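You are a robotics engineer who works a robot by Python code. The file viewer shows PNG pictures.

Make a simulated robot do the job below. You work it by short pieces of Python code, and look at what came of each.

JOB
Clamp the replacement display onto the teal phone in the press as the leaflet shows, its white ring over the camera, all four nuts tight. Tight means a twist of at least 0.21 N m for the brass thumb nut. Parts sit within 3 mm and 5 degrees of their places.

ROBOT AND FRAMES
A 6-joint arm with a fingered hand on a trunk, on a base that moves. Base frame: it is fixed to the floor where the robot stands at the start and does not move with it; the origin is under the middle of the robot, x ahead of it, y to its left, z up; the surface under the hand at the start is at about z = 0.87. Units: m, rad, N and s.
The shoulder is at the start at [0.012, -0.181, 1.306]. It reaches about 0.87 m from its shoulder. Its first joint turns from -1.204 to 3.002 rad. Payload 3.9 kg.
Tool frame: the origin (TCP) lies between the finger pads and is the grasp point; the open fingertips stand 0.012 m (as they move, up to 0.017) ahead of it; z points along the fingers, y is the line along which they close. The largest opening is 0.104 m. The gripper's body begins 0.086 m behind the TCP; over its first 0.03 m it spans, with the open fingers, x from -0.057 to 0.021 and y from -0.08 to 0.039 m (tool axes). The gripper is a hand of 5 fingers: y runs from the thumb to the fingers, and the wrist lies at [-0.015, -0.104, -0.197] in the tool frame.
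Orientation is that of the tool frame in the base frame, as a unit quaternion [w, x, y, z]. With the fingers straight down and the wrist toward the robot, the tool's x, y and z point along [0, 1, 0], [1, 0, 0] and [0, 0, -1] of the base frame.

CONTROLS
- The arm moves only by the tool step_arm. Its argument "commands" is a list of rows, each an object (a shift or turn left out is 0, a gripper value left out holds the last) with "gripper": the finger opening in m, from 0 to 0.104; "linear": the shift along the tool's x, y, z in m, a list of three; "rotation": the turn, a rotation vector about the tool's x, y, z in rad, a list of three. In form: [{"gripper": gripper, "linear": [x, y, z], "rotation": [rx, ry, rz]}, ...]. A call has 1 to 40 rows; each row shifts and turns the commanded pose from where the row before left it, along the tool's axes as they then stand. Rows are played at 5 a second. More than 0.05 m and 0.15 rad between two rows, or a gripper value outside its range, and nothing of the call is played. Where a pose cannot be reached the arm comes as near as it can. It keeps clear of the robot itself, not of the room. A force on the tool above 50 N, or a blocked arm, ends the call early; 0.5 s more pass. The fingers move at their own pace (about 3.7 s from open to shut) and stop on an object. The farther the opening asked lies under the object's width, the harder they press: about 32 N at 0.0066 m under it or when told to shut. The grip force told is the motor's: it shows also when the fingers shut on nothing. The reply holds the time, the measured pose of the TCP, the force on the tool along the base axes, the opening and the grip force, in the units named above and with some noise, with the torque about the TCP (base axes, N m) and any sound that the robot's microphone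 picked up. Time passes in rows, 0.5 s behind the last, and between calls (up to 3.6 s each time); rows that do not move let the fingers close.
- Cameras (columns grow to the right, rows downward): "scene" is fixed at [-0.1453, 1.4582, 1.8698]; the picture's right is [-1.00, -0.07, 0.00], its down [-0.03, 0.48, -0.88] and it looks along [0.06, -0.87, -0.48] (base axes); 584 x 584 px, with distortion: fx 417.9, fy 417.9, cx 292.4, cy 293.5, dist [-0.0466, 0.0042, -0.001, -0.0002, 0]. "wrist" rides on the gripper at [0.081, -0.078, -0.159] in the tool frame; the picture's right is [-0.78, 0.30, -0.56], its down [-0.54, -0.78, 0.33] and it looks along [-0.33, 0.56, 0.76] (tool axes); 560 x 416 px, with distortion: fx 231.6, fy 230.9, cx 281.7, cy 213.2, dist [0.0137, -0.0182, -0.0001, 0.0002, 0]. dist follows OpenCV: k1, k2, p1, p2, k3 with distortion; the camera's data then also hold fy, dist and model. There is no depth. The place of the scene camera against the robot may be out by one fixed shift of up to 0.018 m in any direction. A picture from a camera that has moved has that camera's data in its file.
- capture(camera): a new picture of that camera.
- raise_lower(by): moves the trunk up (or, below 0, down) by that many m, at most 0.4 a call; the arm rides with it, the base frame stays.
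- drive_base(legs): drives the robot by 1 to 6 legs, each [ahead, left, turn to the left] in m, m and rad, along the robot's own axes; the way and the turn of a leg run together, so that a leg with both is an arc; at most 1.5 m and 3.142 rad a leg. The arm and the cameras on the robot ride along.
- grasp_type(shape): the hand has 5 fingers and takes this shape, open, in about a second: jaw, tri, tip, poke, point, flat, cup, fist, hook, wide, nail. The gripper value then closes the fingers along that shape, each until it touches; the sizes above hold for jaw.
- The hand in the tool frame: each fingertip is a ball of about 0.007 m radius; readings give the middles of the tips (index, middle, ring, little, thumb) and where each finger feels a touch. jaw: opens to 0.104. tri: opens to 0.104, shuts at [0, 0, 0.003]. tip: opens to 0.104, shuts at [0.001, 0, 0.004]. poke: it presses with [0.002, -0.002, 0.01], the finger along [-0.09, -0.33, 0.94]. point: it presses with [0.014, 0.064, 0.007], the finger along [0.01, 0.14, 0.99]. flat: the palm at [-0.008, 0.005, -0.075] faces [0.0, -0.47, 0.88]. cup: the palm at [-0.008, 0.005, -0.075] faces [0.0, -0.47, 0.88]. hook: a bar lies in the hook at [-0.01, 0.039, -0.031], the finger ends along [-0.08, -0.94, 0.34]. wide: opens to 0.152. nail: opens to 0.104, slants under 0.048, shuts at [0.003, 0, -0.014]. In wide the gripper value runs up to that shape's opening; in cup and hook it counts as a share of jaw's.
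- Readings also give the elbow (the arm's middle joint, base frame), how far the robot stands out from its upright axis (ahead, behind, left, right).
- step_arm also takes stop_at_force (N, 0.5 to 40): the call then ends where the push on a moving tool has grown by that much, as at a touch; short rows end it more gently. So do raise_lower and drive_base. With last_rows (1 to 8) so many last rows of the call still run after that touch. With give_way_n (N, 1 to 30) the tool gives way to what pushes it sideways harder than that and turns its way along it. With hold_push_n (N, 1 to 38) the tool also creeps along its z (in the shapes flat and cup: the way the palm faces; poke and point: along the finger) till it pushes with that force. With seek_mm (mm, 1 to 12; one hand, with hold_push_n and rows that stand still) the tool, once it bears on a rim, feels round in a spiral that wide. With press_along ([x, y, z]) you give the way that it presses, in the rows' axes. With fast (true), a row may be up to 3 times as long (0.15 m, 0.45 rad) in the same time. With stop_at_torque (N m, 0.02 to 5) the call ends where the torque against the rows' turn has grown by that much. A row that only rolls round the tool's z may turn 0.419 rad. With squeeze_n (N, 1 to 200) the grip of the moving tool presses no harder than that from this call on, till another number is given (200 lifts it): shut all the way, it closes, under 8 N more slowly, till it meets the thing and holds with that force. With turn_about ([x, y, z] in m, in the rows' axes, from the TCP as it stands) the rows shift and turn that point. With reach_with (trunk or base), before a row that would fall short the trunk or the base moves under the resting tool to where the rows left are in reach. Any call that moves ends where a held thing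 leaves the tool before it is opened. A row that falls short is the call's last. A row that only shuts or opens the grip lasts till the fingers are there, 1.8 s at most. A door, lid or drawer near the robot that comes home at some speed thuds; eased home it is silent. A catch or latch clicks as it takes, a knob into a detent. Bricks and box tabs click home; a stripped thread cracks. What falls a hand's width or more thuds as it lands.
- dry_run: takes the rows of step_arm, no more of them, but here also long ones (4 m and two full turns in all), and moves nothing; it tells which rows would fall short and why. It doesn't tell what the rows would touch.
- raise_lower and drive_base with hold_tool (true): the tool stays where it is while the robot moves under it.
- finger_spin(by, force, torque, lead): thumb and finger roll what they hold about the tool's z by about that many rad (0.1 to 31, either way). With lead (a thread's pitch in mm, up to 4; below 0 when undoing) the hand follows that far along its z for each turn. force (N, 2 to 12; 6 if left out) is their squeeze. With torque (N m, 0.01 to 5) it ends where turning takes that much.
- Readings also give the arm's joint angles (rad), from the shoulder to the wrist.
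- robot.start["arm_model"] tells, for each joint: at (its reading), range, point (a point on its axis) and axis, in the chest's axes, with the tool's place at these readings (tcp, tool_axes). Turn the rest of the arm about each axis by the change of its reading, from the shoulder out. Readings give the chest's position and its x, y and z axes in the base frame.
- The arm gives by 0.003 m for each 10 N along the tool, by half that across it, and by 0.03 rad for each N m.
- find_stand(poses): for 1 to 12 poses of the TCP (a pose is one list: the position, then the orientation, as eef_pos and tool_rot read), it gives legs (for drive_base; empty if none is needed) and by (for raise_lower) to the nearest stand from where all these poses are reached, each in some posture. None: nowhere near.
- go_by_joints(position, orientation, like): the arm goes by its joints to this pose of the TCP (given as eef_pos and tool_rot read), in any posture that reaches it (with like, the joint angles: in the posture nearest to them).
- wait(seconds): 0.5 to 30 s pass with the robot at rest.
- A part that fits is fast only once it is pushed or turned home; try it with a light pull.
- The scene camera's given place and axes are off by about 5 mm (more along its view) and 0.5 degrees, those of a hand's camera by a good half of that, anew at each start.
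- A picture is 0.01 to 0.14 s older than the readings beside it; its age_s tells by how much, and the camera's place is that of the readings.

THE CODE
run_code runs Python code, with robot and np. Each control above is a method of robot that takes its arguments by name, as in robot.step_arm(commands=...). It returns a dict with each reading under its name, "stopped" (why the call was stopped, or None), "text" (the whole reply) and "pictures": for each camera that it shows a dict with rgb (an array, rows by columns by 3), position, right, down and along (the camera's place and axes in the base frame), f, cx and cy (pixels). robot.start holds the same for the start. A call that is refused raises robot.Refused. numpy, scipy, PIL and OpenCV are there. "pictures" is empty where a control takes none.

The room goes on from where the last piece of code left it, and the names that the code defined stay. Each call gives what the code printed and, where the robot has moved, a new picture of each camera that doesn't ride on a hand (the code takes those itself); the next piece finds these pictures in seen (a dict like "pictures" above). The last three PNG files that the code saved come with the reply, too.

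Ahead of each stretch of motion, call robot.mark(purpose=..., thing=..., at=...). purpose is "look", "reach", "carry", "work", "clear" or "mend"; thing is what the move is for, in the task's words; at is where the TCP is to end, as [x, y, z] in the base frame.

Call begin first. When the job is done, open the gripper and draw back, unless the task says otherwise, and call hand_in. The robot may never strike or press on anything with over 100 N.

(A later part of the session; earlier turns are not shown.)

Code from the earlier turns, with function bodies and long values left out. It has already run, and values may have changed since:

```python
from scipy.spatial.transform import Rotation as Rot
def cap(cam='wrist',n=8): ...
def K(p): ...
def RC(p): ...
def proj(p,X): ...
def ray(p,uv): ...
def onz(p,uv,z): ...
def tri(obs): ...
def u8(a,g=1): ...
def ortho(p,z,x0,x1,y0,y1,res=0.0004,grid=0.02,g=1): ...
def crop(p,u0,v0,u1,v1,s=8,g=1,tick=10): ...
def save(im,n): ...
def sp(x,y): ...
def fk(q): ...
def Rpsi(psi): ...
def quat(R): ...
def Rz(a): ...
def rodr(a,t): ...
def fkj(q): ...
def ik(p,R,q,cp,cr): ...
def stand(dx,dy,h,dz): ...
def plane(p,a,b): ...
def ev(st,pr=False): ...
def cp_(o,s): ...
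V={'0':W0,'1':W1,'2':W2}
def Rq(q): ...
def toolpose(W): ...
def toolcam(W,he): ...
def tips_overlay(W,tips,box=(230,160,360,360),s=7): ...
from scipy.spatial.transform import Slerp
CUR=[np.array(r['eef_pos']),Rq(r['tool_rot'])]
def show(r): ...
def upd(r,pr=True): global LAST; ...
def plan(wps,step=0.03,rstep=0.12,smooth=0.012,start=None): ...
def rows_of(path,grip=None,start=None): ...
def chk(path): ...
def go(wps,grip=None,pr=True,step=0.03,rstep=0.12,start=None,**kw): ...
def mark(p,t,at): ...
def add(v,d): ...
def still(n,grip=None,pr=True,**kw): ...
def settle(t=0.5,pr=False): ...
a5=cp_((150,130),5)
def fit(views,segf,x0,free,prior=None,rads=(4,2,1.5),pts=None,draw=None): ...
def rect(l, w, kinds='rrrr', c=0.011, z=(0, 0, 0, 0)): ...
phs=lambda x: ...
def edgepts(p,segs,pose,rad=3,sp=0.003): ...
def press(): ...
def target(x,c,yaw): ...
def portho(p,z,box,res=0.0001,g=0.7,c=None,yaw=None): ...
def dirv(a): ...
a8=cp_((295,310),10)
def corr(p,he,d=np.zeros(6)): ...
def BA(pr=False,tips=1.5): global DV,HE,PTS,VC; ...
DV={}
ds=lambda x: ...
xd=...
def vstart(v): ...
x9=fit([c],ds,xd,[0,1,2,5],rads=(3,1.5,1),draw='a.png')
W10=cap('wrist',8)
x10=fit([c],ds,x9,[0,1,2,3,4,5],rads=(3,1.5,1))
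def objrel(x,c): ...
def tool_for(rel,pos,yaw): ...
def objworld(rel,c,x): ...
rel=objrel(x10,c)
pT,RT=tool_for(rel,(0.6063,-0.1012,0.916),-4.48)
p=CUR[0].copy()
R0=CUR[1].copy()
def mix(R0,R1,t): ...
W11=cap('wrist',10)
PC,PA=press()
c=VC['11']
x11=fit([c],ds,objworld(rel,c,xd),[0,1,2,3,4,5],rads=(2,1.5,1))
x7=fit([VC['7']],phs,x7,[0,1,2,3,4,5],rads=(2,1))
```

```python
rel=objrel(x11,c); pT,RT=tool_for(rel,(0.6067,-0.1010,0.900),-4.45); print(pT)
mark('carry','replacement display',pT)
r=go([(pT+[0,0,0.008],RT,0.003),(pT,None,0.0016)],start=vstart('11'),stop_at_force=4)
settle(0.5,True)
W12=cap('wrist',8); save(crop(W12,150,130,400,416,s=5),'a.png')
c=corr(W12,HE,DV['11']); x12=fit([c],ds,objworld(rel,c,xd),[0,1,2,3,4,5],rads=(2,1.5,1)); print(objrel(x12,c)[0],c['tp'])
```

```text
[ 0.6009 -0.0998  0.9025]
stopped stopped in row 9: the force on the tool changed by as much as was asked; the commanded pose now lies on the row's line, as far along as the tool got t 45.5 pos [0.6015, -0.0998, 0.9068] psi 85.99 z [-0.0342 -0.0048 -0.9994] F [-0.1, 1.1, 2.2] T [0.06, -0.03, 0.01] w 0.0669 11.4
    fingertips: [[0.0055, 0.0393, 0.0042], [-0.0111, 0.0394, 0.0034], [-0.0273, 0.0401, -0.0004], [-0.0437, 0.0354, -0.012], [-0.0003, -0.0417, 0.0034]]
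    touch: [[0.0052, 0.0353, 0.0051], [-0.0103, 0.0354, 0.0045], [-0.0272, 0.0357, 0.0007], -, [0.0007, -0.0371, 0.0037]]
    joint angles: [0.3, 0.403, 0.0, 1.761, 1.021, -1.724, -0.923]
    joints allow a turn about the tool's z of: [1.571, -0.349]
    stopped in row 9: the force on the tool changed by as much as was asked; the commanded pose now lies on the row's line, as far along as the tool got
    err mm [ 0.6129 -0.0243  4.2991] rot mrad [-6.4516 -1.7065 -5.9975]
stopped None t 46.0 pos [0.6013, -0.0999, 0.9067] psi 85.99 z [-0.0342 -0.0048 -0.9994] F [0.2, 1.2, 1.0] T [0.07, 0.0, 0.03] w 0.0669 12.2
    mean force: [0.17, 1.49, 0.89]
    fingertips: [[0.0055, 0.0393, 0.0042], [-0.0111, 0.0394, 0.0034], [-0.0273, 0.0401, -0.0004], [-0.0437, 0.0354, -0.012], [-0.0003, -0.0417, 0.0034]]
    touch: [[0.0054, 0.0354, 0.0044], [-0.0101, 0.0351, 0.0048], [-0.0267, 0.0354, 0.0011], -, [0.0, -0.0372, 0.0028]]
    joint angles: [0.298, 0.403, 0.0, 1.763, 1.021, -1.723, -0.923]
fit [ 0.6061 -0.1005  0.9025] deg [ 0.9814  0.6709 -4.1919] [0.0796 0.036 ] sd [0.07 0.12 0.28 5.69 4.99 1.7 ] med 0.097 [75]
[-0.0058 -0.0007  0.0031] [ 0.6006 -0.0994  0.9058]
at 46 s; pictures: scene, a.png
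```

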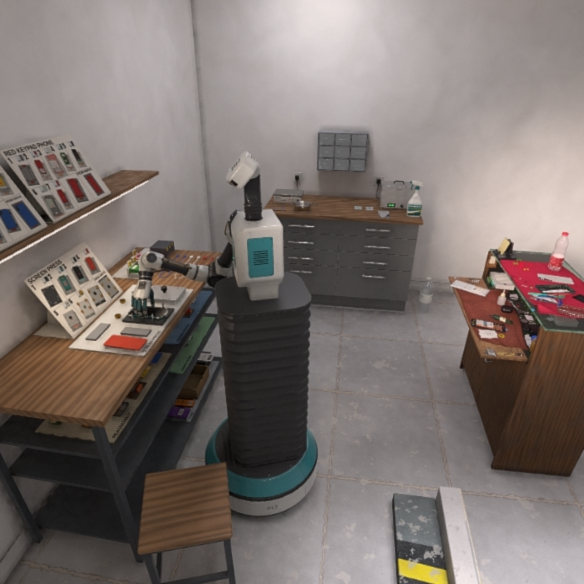

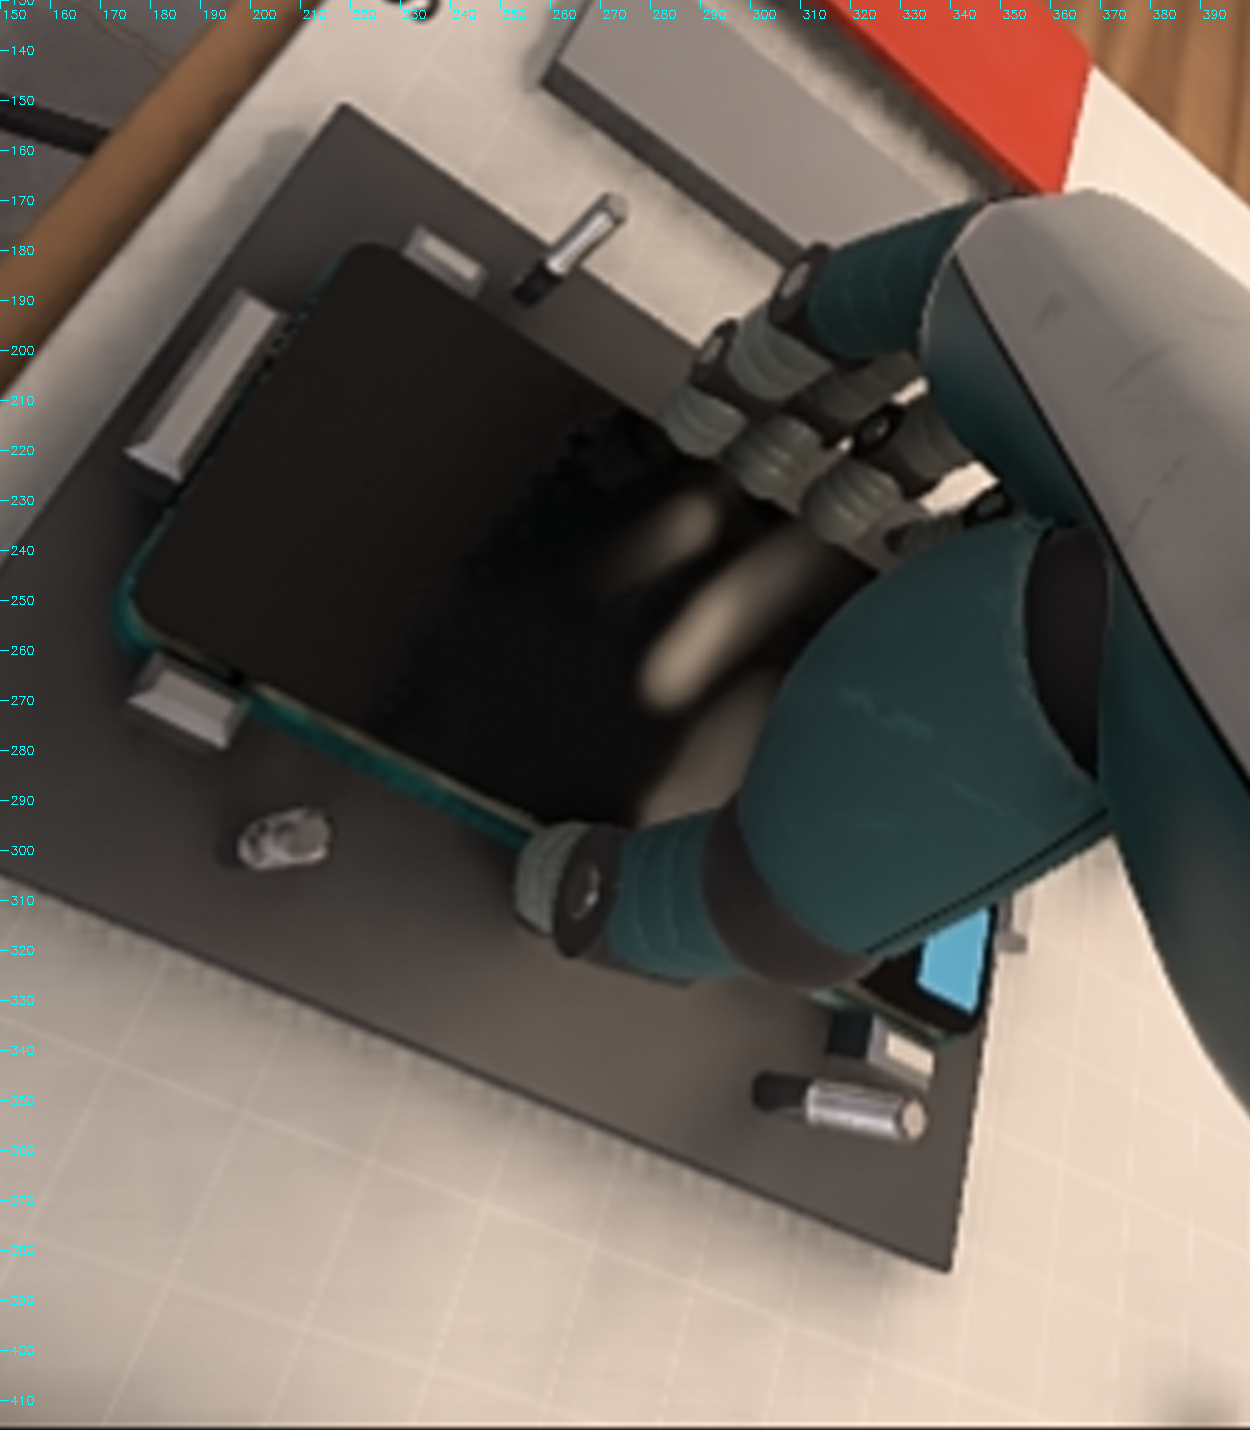

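```python
mark('clear','replacement display',CUR[0])
r=upd(robot.step_arm(commands=[{'linear':[0,0,0.0007],'gripper':0.078},{'linear':[0,0,0.0005]},{},{},{},{},{}]))
W13=cap('wrist',10); save(crop(W13,150,130,400,416,s=5,g=.8),'a.png')
c=corr(W13,HE,DV['11']); x0=x12.copy(); x0[2]=0.900; x0[3:5]=0
x13=fit([c],ds,x0,[0,1,2,3,4,5],rads=(2,1.5,1),draw='b.png')
```

```text
stopped None t 48.2 pos [0.5994, -0.1013, 0.9051] psi 85.88 z [-0.0342 -0.0048 -0.9994] F [-0.3, -0.3, 0.1] T [0.0, 0.01, -0.04] w 0.0785 0.1
    mean force: [-0.03, -0.03, 0.01]
    fingertips: [[0.0061, 0.0458, 0.0041], [-0.0106, 0.0456, 0.0034], [-0.0274, 0.0465, 0.0001], [-0.042, 0.0464, -0.0144], [0.0004, -0.0472, 0.0025]]
    joint angles: [0.297, 0.401, 0.0, 1.761, 1.016, -1.723, -0.925]
    joints allow a turn about the tool's z of: [1.571, -0.349]
fit [ 0.607  -0.1013  0.898 ] deg [ 0.9136 -0.2675 -4.4901] [0.0796 0.036 ] sd [0.08 0.1  0.24 4.57 4.4  1.6 ] med 0.089 [71]
at 48 s; pictures: scene, a.png, b.png
```

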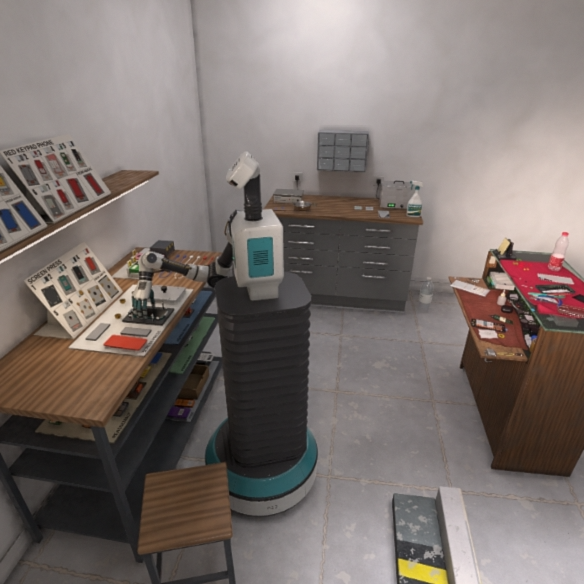

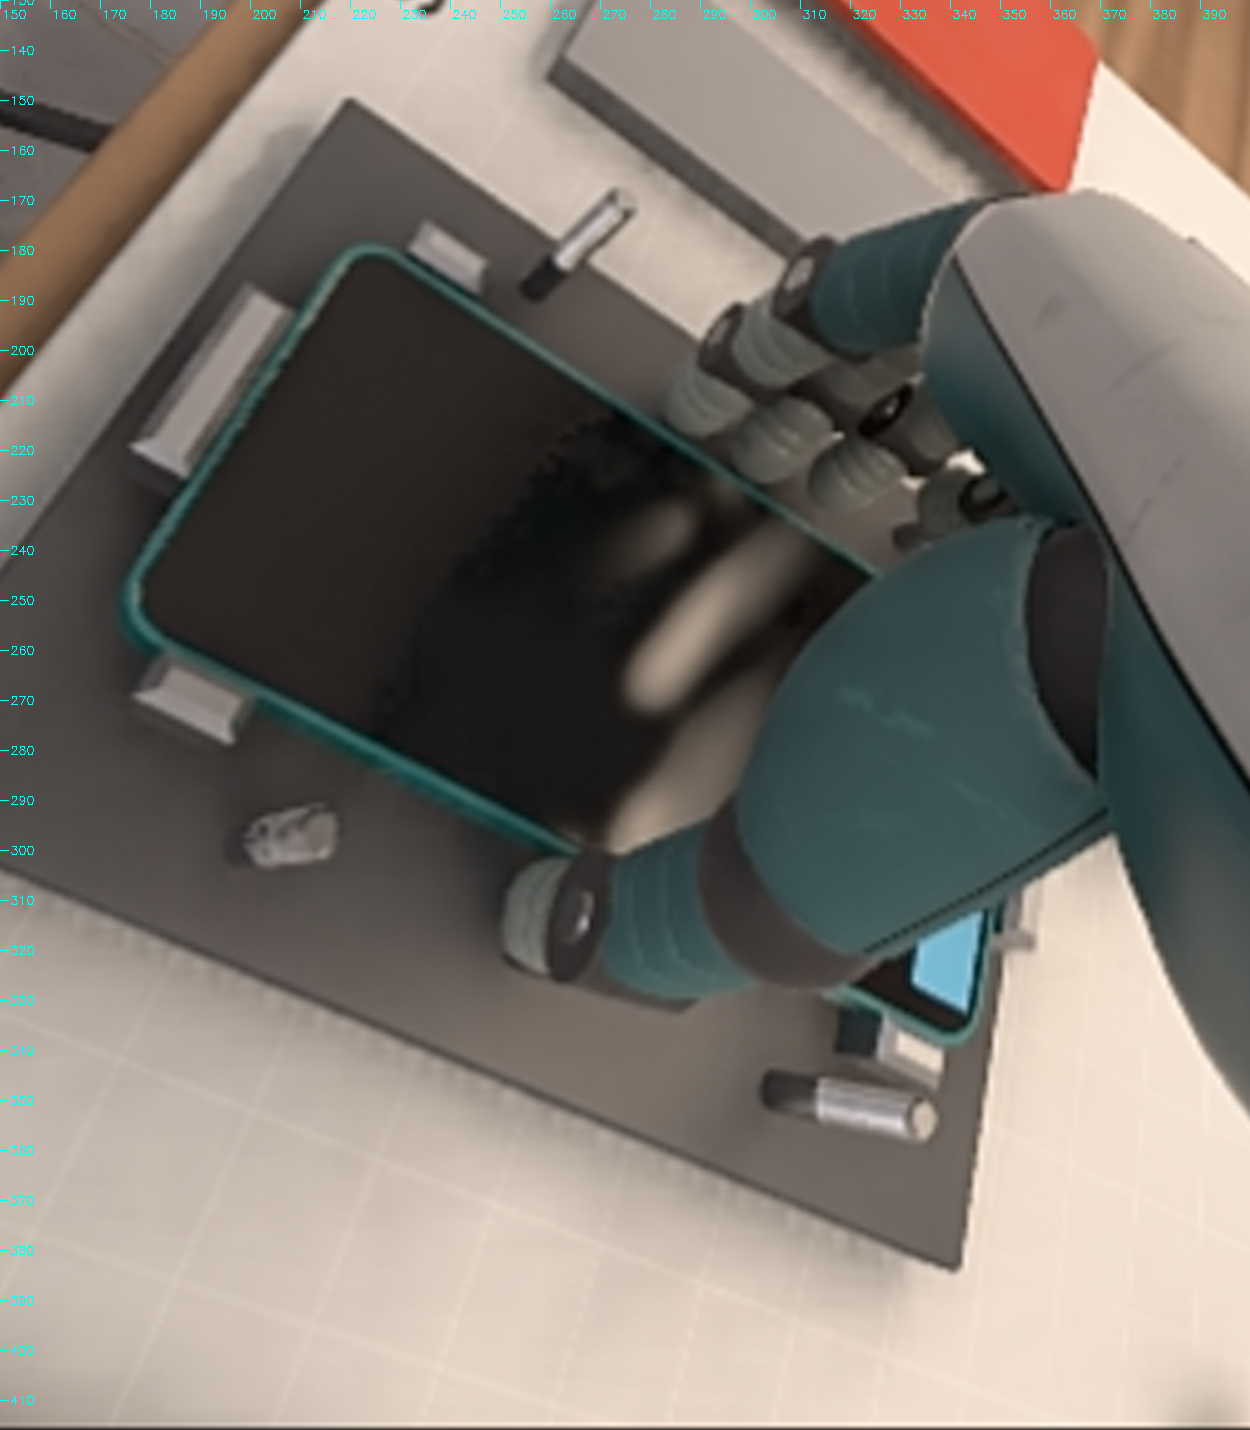

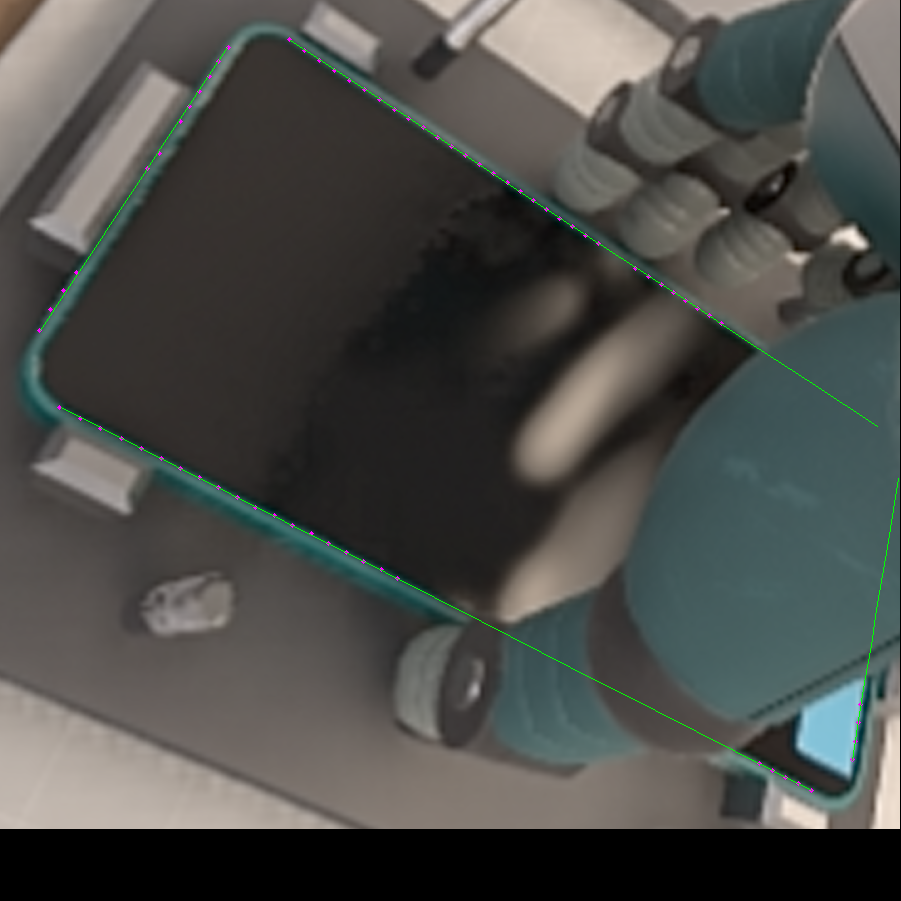

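```python
pds=lambda x: rect(x[6],x[7],'RRRR',c=0.011)
xq=fit([VC['0'],VC['2'],VC['3'],VC['8']],pds,[0.621,0.1225,0.8915,0,0,np.radians(-7.3),0.081,0.0372],[0,1,2,5,6,7],rads=(2,1.5,1),draw='c.png')
QC=xq[:2].copy(); QA=np.degrees(xq[5]); g=QC-0.006*dirv(QA)+0.0007*dirv(QA+90)
assert abs(QA+7.3)<1.5 and np.linalg.norm(QC-[0.621,0.1225])<0.004
Rg=Rpsi(QA+90.7)@Rot.from_rotvec([0,np.radians(3),0]).as_matrix()
p=CUR[0].copy()
mark('reach','red pad',[*g,0.8935])
path=plan([(p+[0,0,0.012],None,0.01),(p+[0,0.002,0.04],None,0.02),(p+[0.002,0.03,0.053],None,0.03),((g[0],g[1]-0.06,0.953),Rg,0.035),((g[0],g[1]-0.008,0.935),Rg,0.025),((*g,0.915),Rg,0.012)])
rows=rows_of(path); print(chk(path))
for k in rows[5:]: k['gripper']=0.086
r=upd(robot.step_arm(commands=rows)); settle()
W14=cap('wrist',8); c=corr(W14,HE)
x14=fit([c],pds,xq,[0,1,2,5],rads=(4,1.5,1),draw='b.png'); print(objrel(x14,c)[0],c['tp'],CUR[0])
save(crop(W14,0,0,560,416,s=2.5,tick=50),'a.png')
```

```text
fit [0.6198 0.1218 0.8924] deg [ 0.      0.     -7.0268] [0.081  0.0379] sd [0.03 0.05 0.08 0.67 0.03 0.03] med 0.097 [118, 126, 81, 25]
(array([0.29, 0.27, 0.24, 0.19, 0.14, 0.12, 0.12, 0.14, 0.18, 0.22, 0.19, 0.19, 0.18]), array([ 0.5509, -0.219 ,  0.    ,  1.4469,  0.3979, -1.7003, -0.9446]))
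stopped None t 51.2 pos [0.6141, 0.1245, 0.9134] psi 84.26 z [-0.0517  0.0066 -0.9986] F [0.2, 0.6, 0.2] T [0.04, 0.0, 0.0] w 0.0866 0.0
    fingertips: [[0.0055, 0.0503, 0.0038], [-0.0111, 0.0502, 0.0032], [-0.0274, 0.0505, -0.0012], [-0.0422, 0.0513, -0.0159], [0.0004, -0.0523, 0.0035]]
    joint angles: [0.552, -0.223, 0.0, 1.447, 0.396, -1.705, -0.953]
    joints allow a turn about the tool's z of: [0.0, -1.047]
fit [0.6203 0.1207 0.8909] deg [ 0.      0.     -7.0264] [0.081  0.0379] sd [0.05 0.07 0.16 0.88] med 0.078 [77]
[-0.0073 -0.0021  0.021 ] [0.6144 0.1233 0.9122] [0.6142 0.1242 0.9136]
at 52 s; pictures: scene, c.png, b.png, a.png
```

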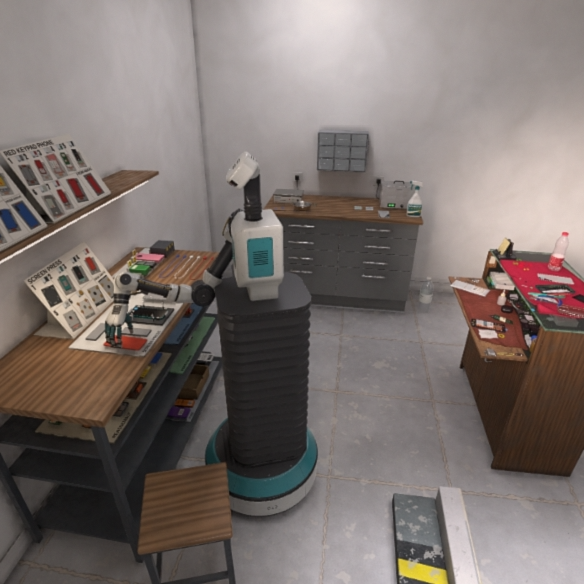

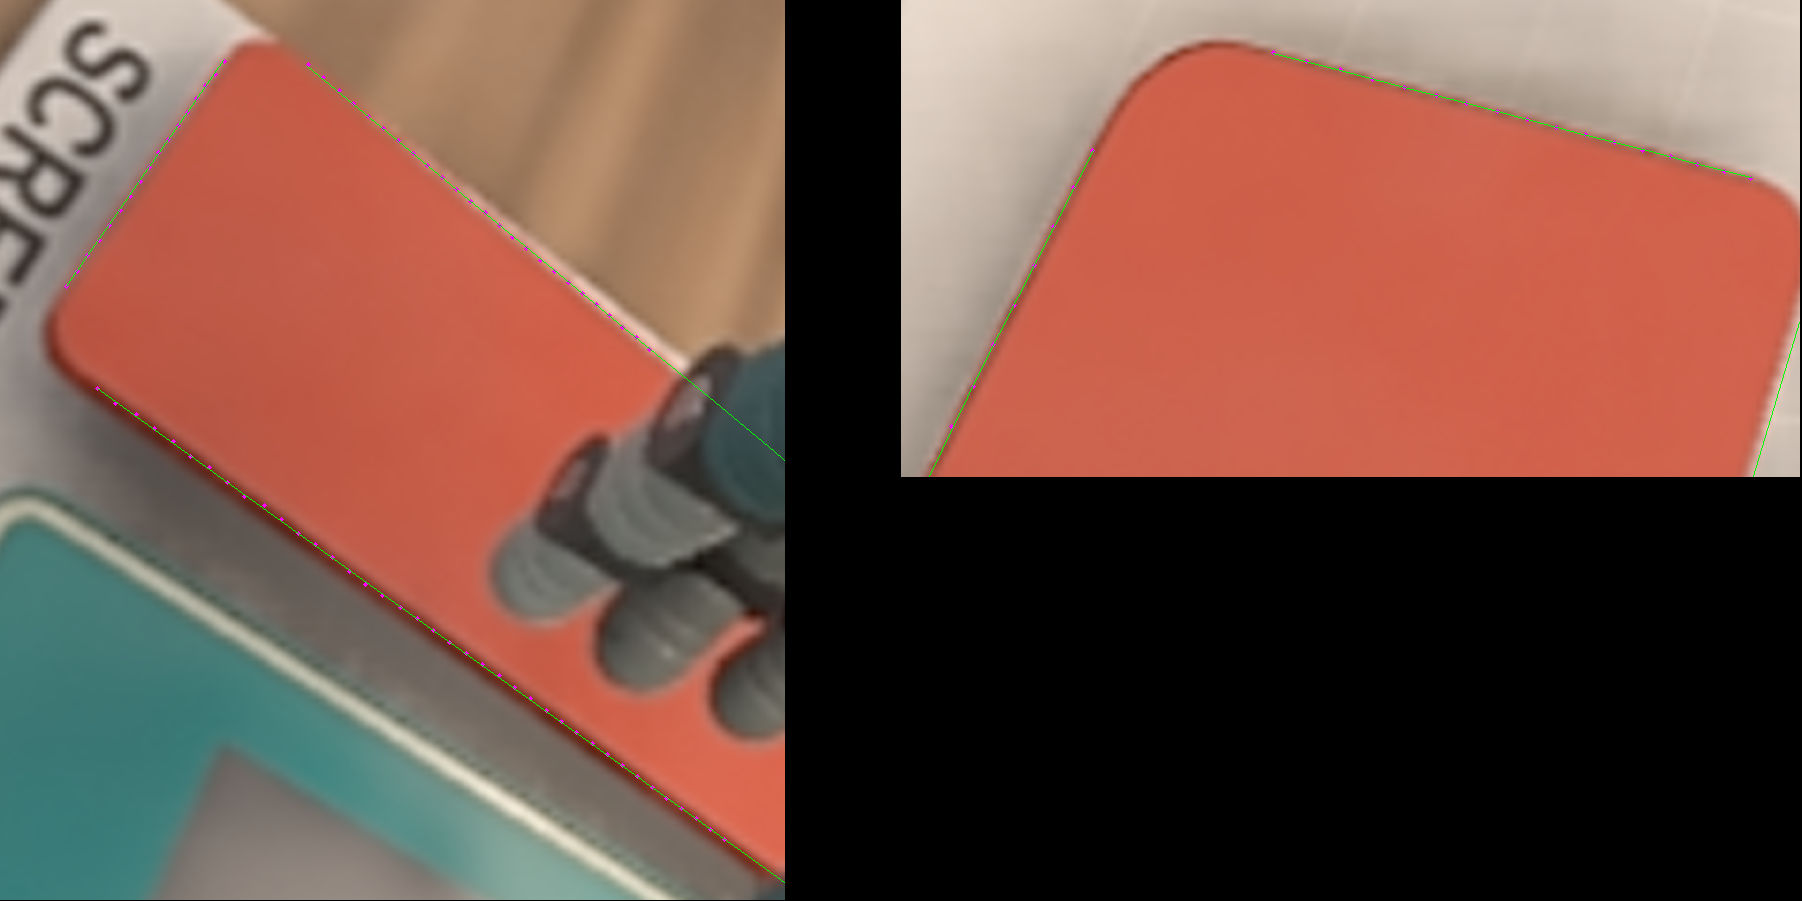

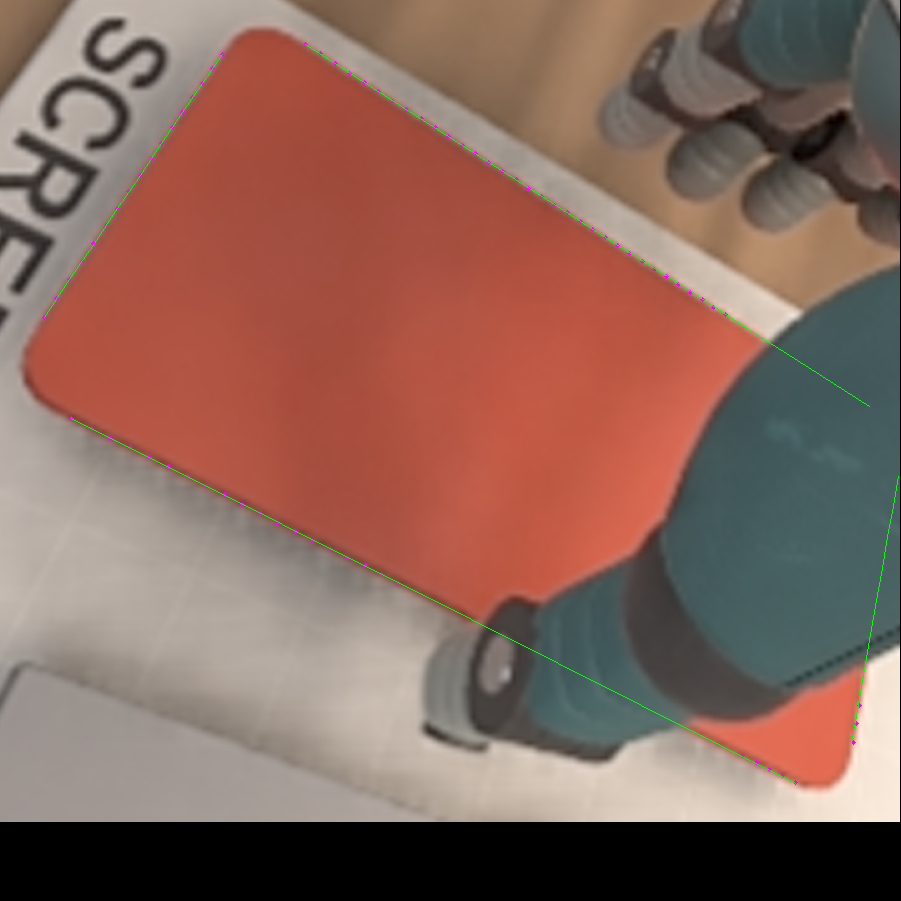

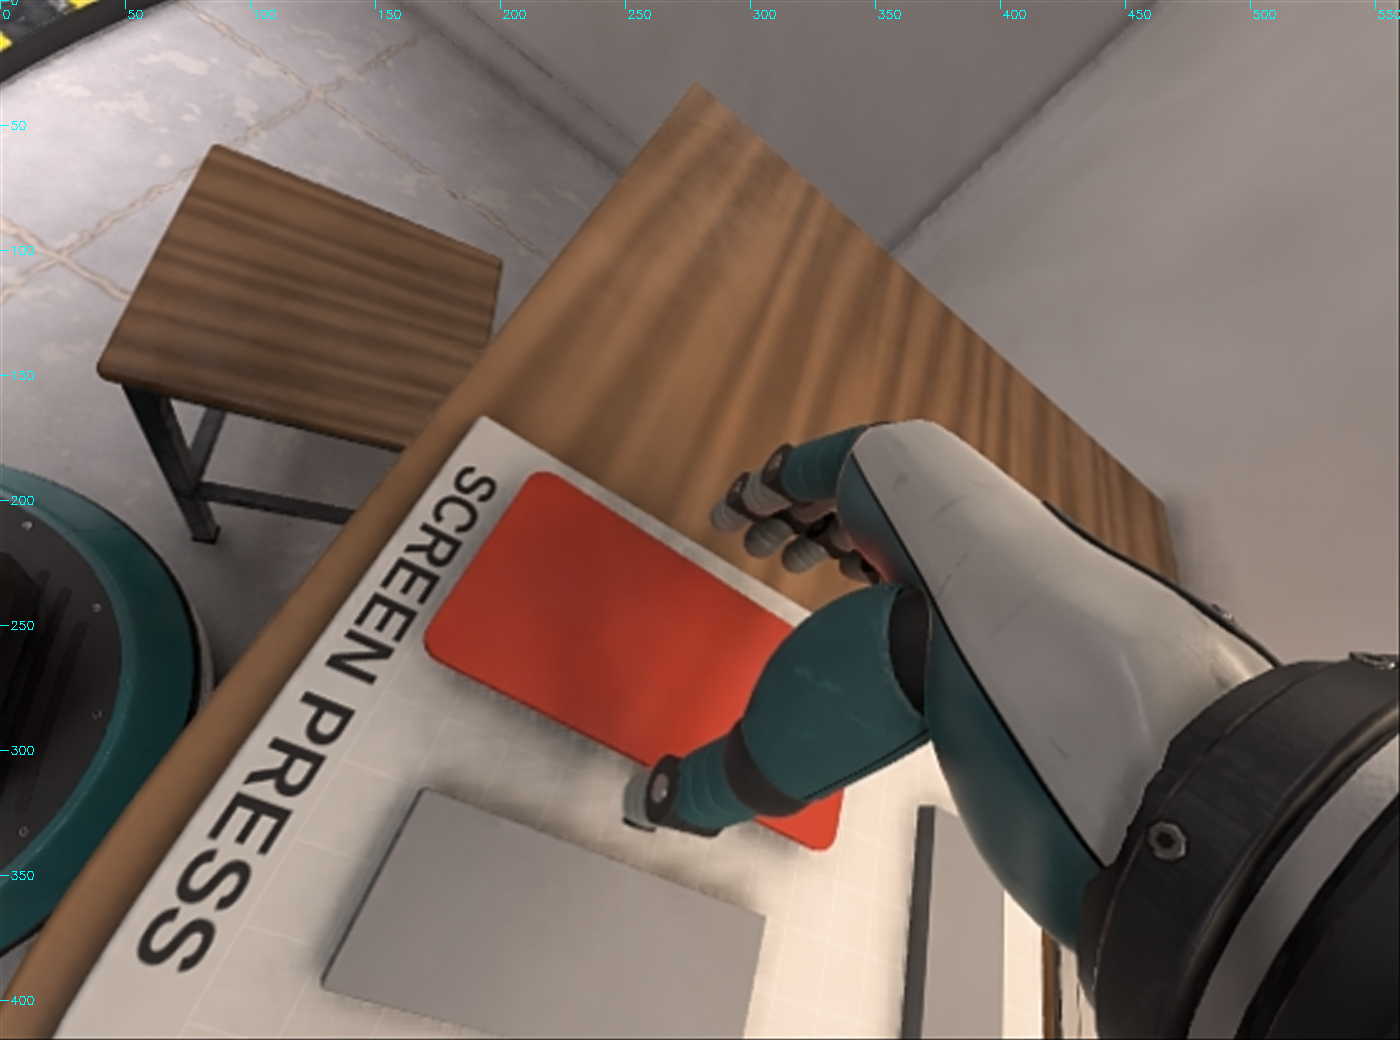

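```python
pds=lambda x: rect(x[6],x[7],'gpgg',c=0.011)
xq=fit([VC['0'],VC['2'],VC['3'],VC['8']],pds,xq,[0,1,2,5,6,7],rads=(2,1.5,1))
x14=fit([c],pds,xq,[0,1,2,5],rads=(3,1.5,1)); print(objrel(x14,c)[0],c['tp'])
QA=np.degrees(x14[5]); g=x14[:2]-0.006*dirv(QA)+0.0007*dirv(QA+90); zt=max(x14[2]+0.0024,0.8925)
Rg=Rpsi(QA+90.7)@Rot.from_rotvec([0,np.radians(3),0]).as_matrix()
mark('reach','red pad',[*g,zt])
r=go([((*g,0.904),Rg,0.006),((*g,zt),None,0.005)],start=[c['tp'],c['tR']],stop_at_force=4)
W15=cap('wrist',8); c=corr(W15,HE)
x15=fit([c],pds,x14,[0,1,2,5],rads=(3,1.5,1),draw='a.png'); print(objrel(x15,c)[0],c['tp'])
```

```text
fit [0.6198 0.1225 0.892 ] deg [ 0.     0.    -7.034] [0.0814 0.0375] sd [0.03 0.05 0.08 0.63 0.03 0.03] med 0.092 [117, 126, 81, 25]
fit [0.6204 0.1211 0.8909] deg [ 0.      0.     -6.9451] [0.0814 0.0375] sd [0.05 0.07 0.13 0.86] med 0.086 [78]
[-0.0074 -0.0016  0.0209] [0.6144 0.1233 0.9122]
stopped None t 53.3 pos [0.6145, 0.1235, 0.8944] psi 83.69 z [-0.0517  0.0069 -0.9986] F [-0.2, -0.5, 0.0] T [-0.02, 0.0, 0.01] w 0.0866 0.0
    fingertips: [[0.0055, 0.0503, 0.0038], [-0.0111, 0.0502, 0.0032], [-0.0274, 0.0505, -0.0012], [-0.0422, 0.0513, -0.0159], [0.0004, -0.0523, 0.0035]]
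    joint angles: [0.536, -0.216, 0.0, 1.41, 0.398, -1.655, -0.969]
    joints allow a turn about the tool's z of: [0.0, -1.047]
    err mm [-0.0177  0.9337  1.1052] rot mrad [ 1.1031 -0.3276 -1.1418]
fit [0.6196 0.1218 0.8915] deg [ 0.      0.     -6.9514] [0.0814 0.0375] sd [0.05 0.06 0.12 0.74] med 0.097 [78]
[-0.0062 -0.0013  0.0027] [0.6137 0.1237 0.8946]
at 53 s; pictures: scene, a.png
```

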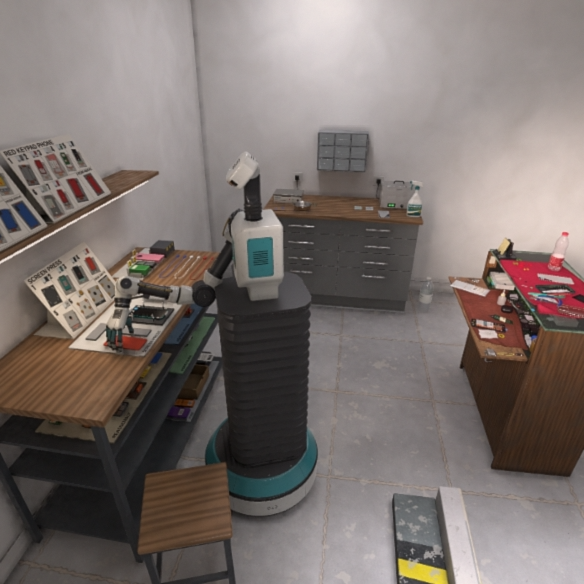

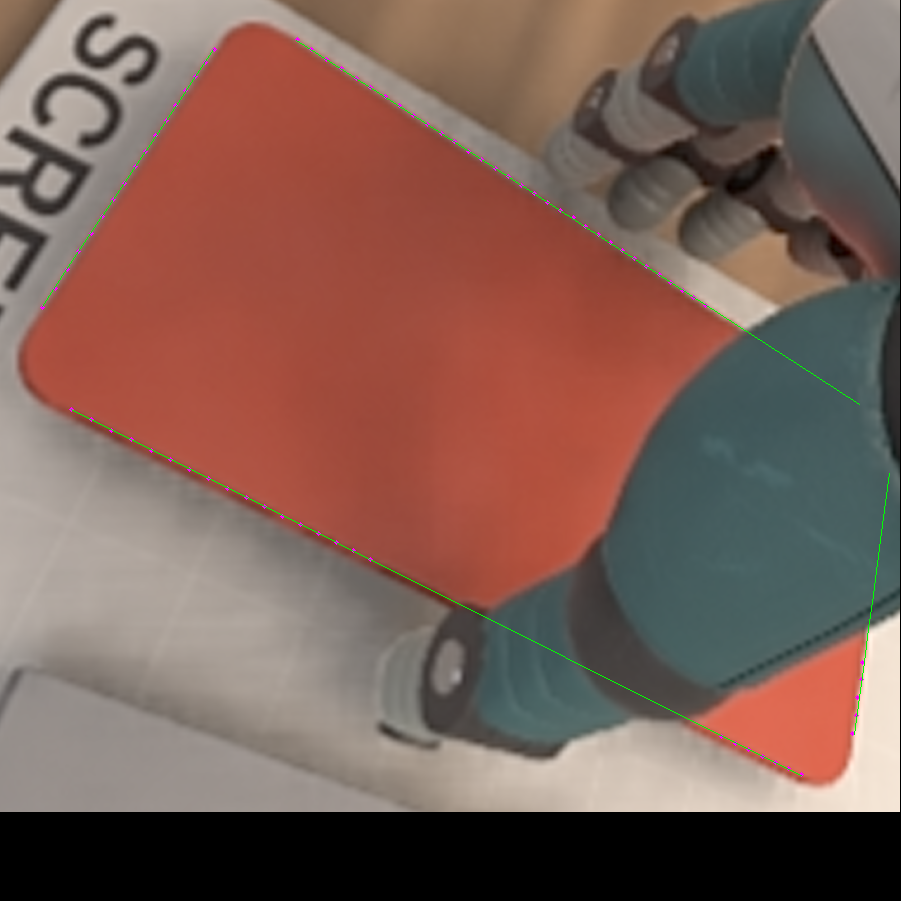

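```python
r=upd(robot.step_arm(commands=[{'linear':[0,-0.0004,0.0012],'gripper':0.062},{},{},{},{},{},{}],squeeze_n=11))
W16=cap('wrist',8); c=corr(W16,HE)
x16=fit([c],pds,x15,[0,1,2,3,4,5],rads=(3,1.5,1)); rel=objrel(x16,c); print(rel[0])
save(crop(W16,150,150,400,380,s=5),'b.png')
```

```text
stopped None t 54.8 pos [0.6143, 0.1238, 0.8938] psi 83.80 z [-0.0517  0.0068 -0.9986] F [0.5, 0.1, 1.1] T [-0.03, -0.03, 0.04] w 0.0719 11.0
    mean force: [-0.26, -0.01, 0.74]
    fingertips: [[0.0064, 0.0434, 0.0041], [-0.0109, 0.0429, 0.0043], [-0.0276, 0.0415, -0.0002], [-0.0416, 0.0399, -0.0129], [0.0007, -0.0426, 0.0037]]
    touch: [[0.0068, 0.038, 0.0039], [-0.0104, 0.0373, 0.0037], [-0.0275, 0.037, -0.0006], -, [-0.0001, -0.0369, 0.0034]]
    joint angles: [0.534, -0.216, 0.0, 1.412, 0.398, -1.653, -0.97]
    joints allow a turn about the tool's z of: [0.0, -1.047]
fit [0.6181 0.1231 0.8941] deg [ 0.9824  1.4858 -6.9003] [0.0814 0.0375] sd [ 0.1   0.29  0.72 10.67 12.38  3.46] med 0.189 [53]
[-0.006  -0.001  -0.0002]
at 55 s; pictures: scene, b.png
```

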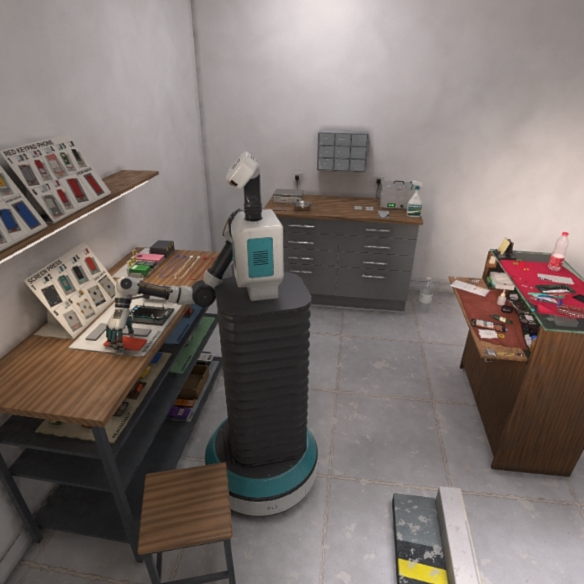

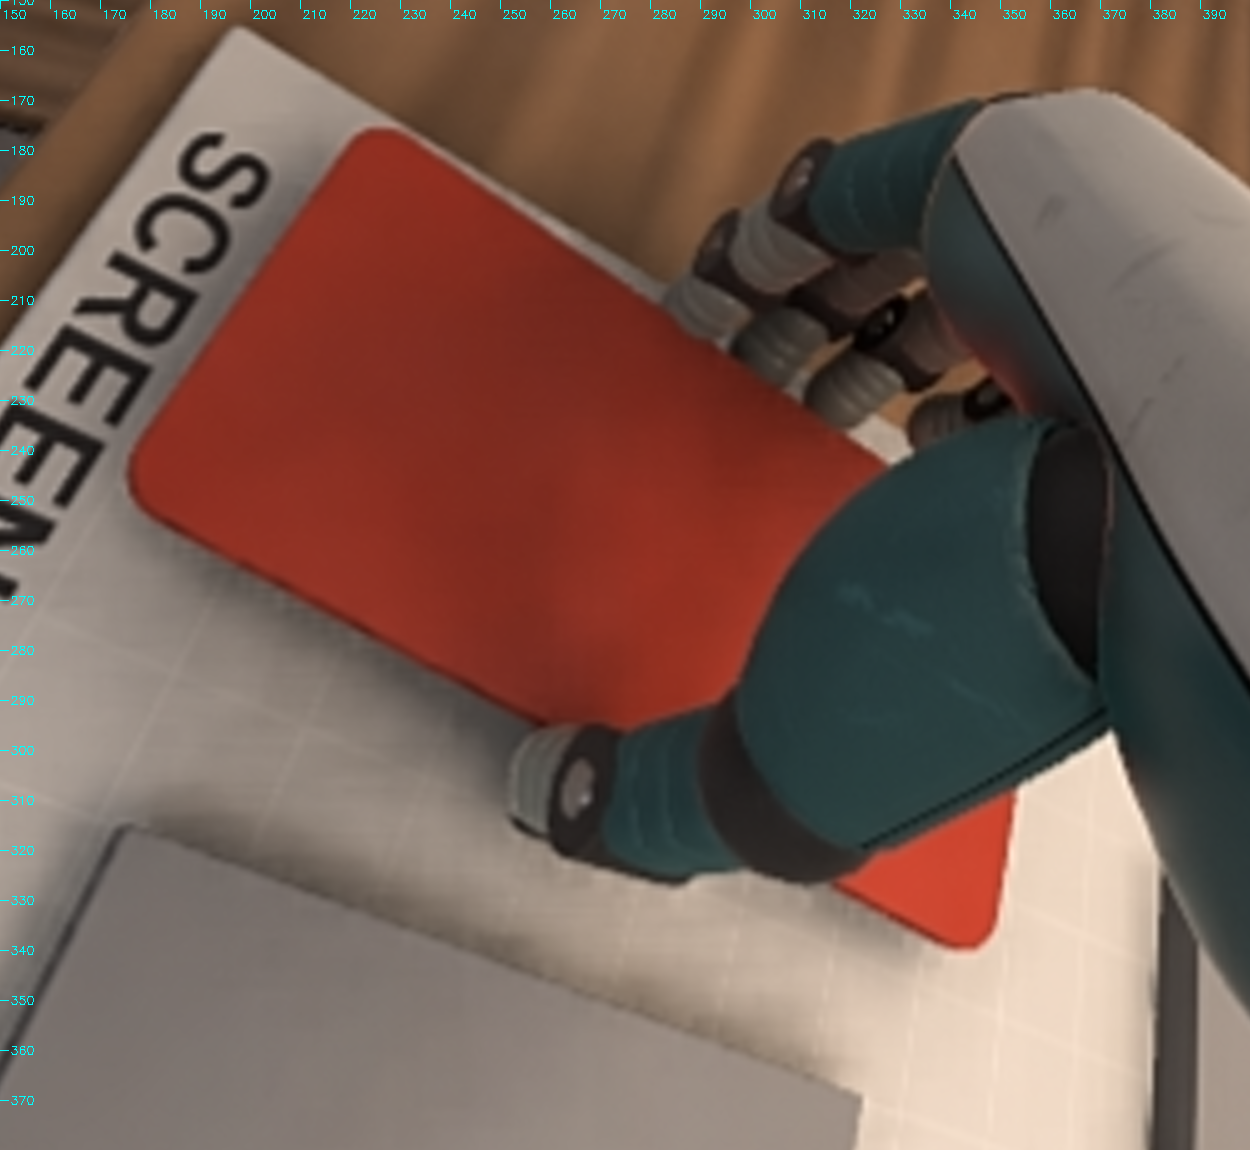

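```python
pds=lambda x: rect(x[6],x[7],'RpRR',c=0.011)
x16=fit([c],lambda x: rect(x[6],x[7],'RRRR',c=0.011),x15,[0,1,2,5],rads=(4,2))
x16=fit([c],pds,x16,[0,1,2,5],rads=(1.5,1)); rel=objrel(x16,c); print(rel[0])
assert abs(rel[0][1])<0.002 and 0<rel[0][2]<0.004
pT,RT=tool_for(rel,(0.6063,-0.1012,0.918),-4.48); print(pT)
p=CUR[0].copy(); R0=CUR[1].copy()
mark('carry','red pad',[pT[0],pT[1],0.906])
r=go([(p+[0,0,0.012],None,0.008),(p+[0,-0.012,0.04],None,0.018),(p+[-0.003,-0.06,0.062],mix(R0,RT,0.3),0.028),((pT[0],pT[1]+0.014,0.956),RT,0.028),((pT[0],pT[1],0.944),RT,0.015),(pT,RT,0.012)])
settle(0.5,True)
W17=cap('wrist',10); save(crop(W17,150,130,400,416,s=5,g=.8),'a.png')
c=corr(W17,HE); x17=fit([c],pds,objworld(rel,c,xq),[0,1,2,3,4,5],rads=(2,1.5,1),draw='b.png'); print(objrel(x17,c)[0])
```

```text
fit [0.6184 0.1232 0.8942] deg [ 0.      0.     -8.3168] [0.0814 0.0375] sd [0.04 0.08 0.16 0.82] med 0.108 [80]
fit [0.6185 0.1247 0.8922] deg [ 0.     0.    -8.364] [0.0814 0.0375] sd [0.05 0.07 0.14 0.8 ] med 0.102 [79]
[-0.0064  0.0006  0.0018]
[ 0.6    -0.1016  0.9201]
stopped None t 58.2 pos [0.5979, -0.1024, 0.9216] psi 87.47 z [-0.0539  0.0052 -0.9985] F [-0.3, -0.6, -0.9] T [0.0, 0.0, 0.0] w 0.0712 11.3
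    fingertips: [[0.0067, 0.0423, 0.0038], [-0.0109, 0.0429, 0.0043], [-0.0272, 0.0418, 0.0], [-0.0428, 0.0402, -0.0136], [0.0007, -0.0426, 0.0037]]
    touch: [[0.006, 0.0359, 0.0037], [-0.0108, 0.0374, 0.004], [-0.0269, 0.0365, 0.0006], -, [-0.0015, -0.0383, 0.0029]]
    joint angles: [0.319, 0.431, 0.0, 1.777, 1.08, -1.763, -0.901]
    joints allow a turn about the tool's z of: [1.92, -0.349]
    err mm [-2.1059 -0.8016  1.4768] rot mrad [-0.5027 -2.4427 -3.4545]
stopped None t 58.7 pos [0.5979, -0.1024, 0.9216] psi 87.47 z [-0.0539  0.0052 -0.9985] F [0.4, -0.2, -1.2] T [0.0, 0.02, -0.01] w 0.0712 11.3
    mean force: [0.12, 0.21, -0.29]
    fingertips: [[0.0067, 0.0423, 0.0038], [-0.0109, 0.0429, 0.0043], [-0.0272, 0.0418, 0.0], [-0.0428, 0.0402, -0.0136], [0.0009, -0.0432, 0.0022]]
    touch: [[0.0065, 0.0379, 0.0039], [-0.0097, 0.037, 0.0045], [-0.0264, 0.0368, 0.0005], -, [0.0, -0.0383, 0.0026]]
    joint angles: [0.319, 0.431, 0.0, 1.777, 1.079, -1.763, -0.899]
fit [ 0.6027 -0.1043  0.919 ] deg [ 1.5554  0.6954 -4.1786] [0.0814 0.0375] sd [0.05 0.12 0.26 5.15 4.55 1.72] med 0.049 [76]
[-0.0061 -0.0009  0.001 ]
at 59 s; pictures: scene, a.png, b.png
```

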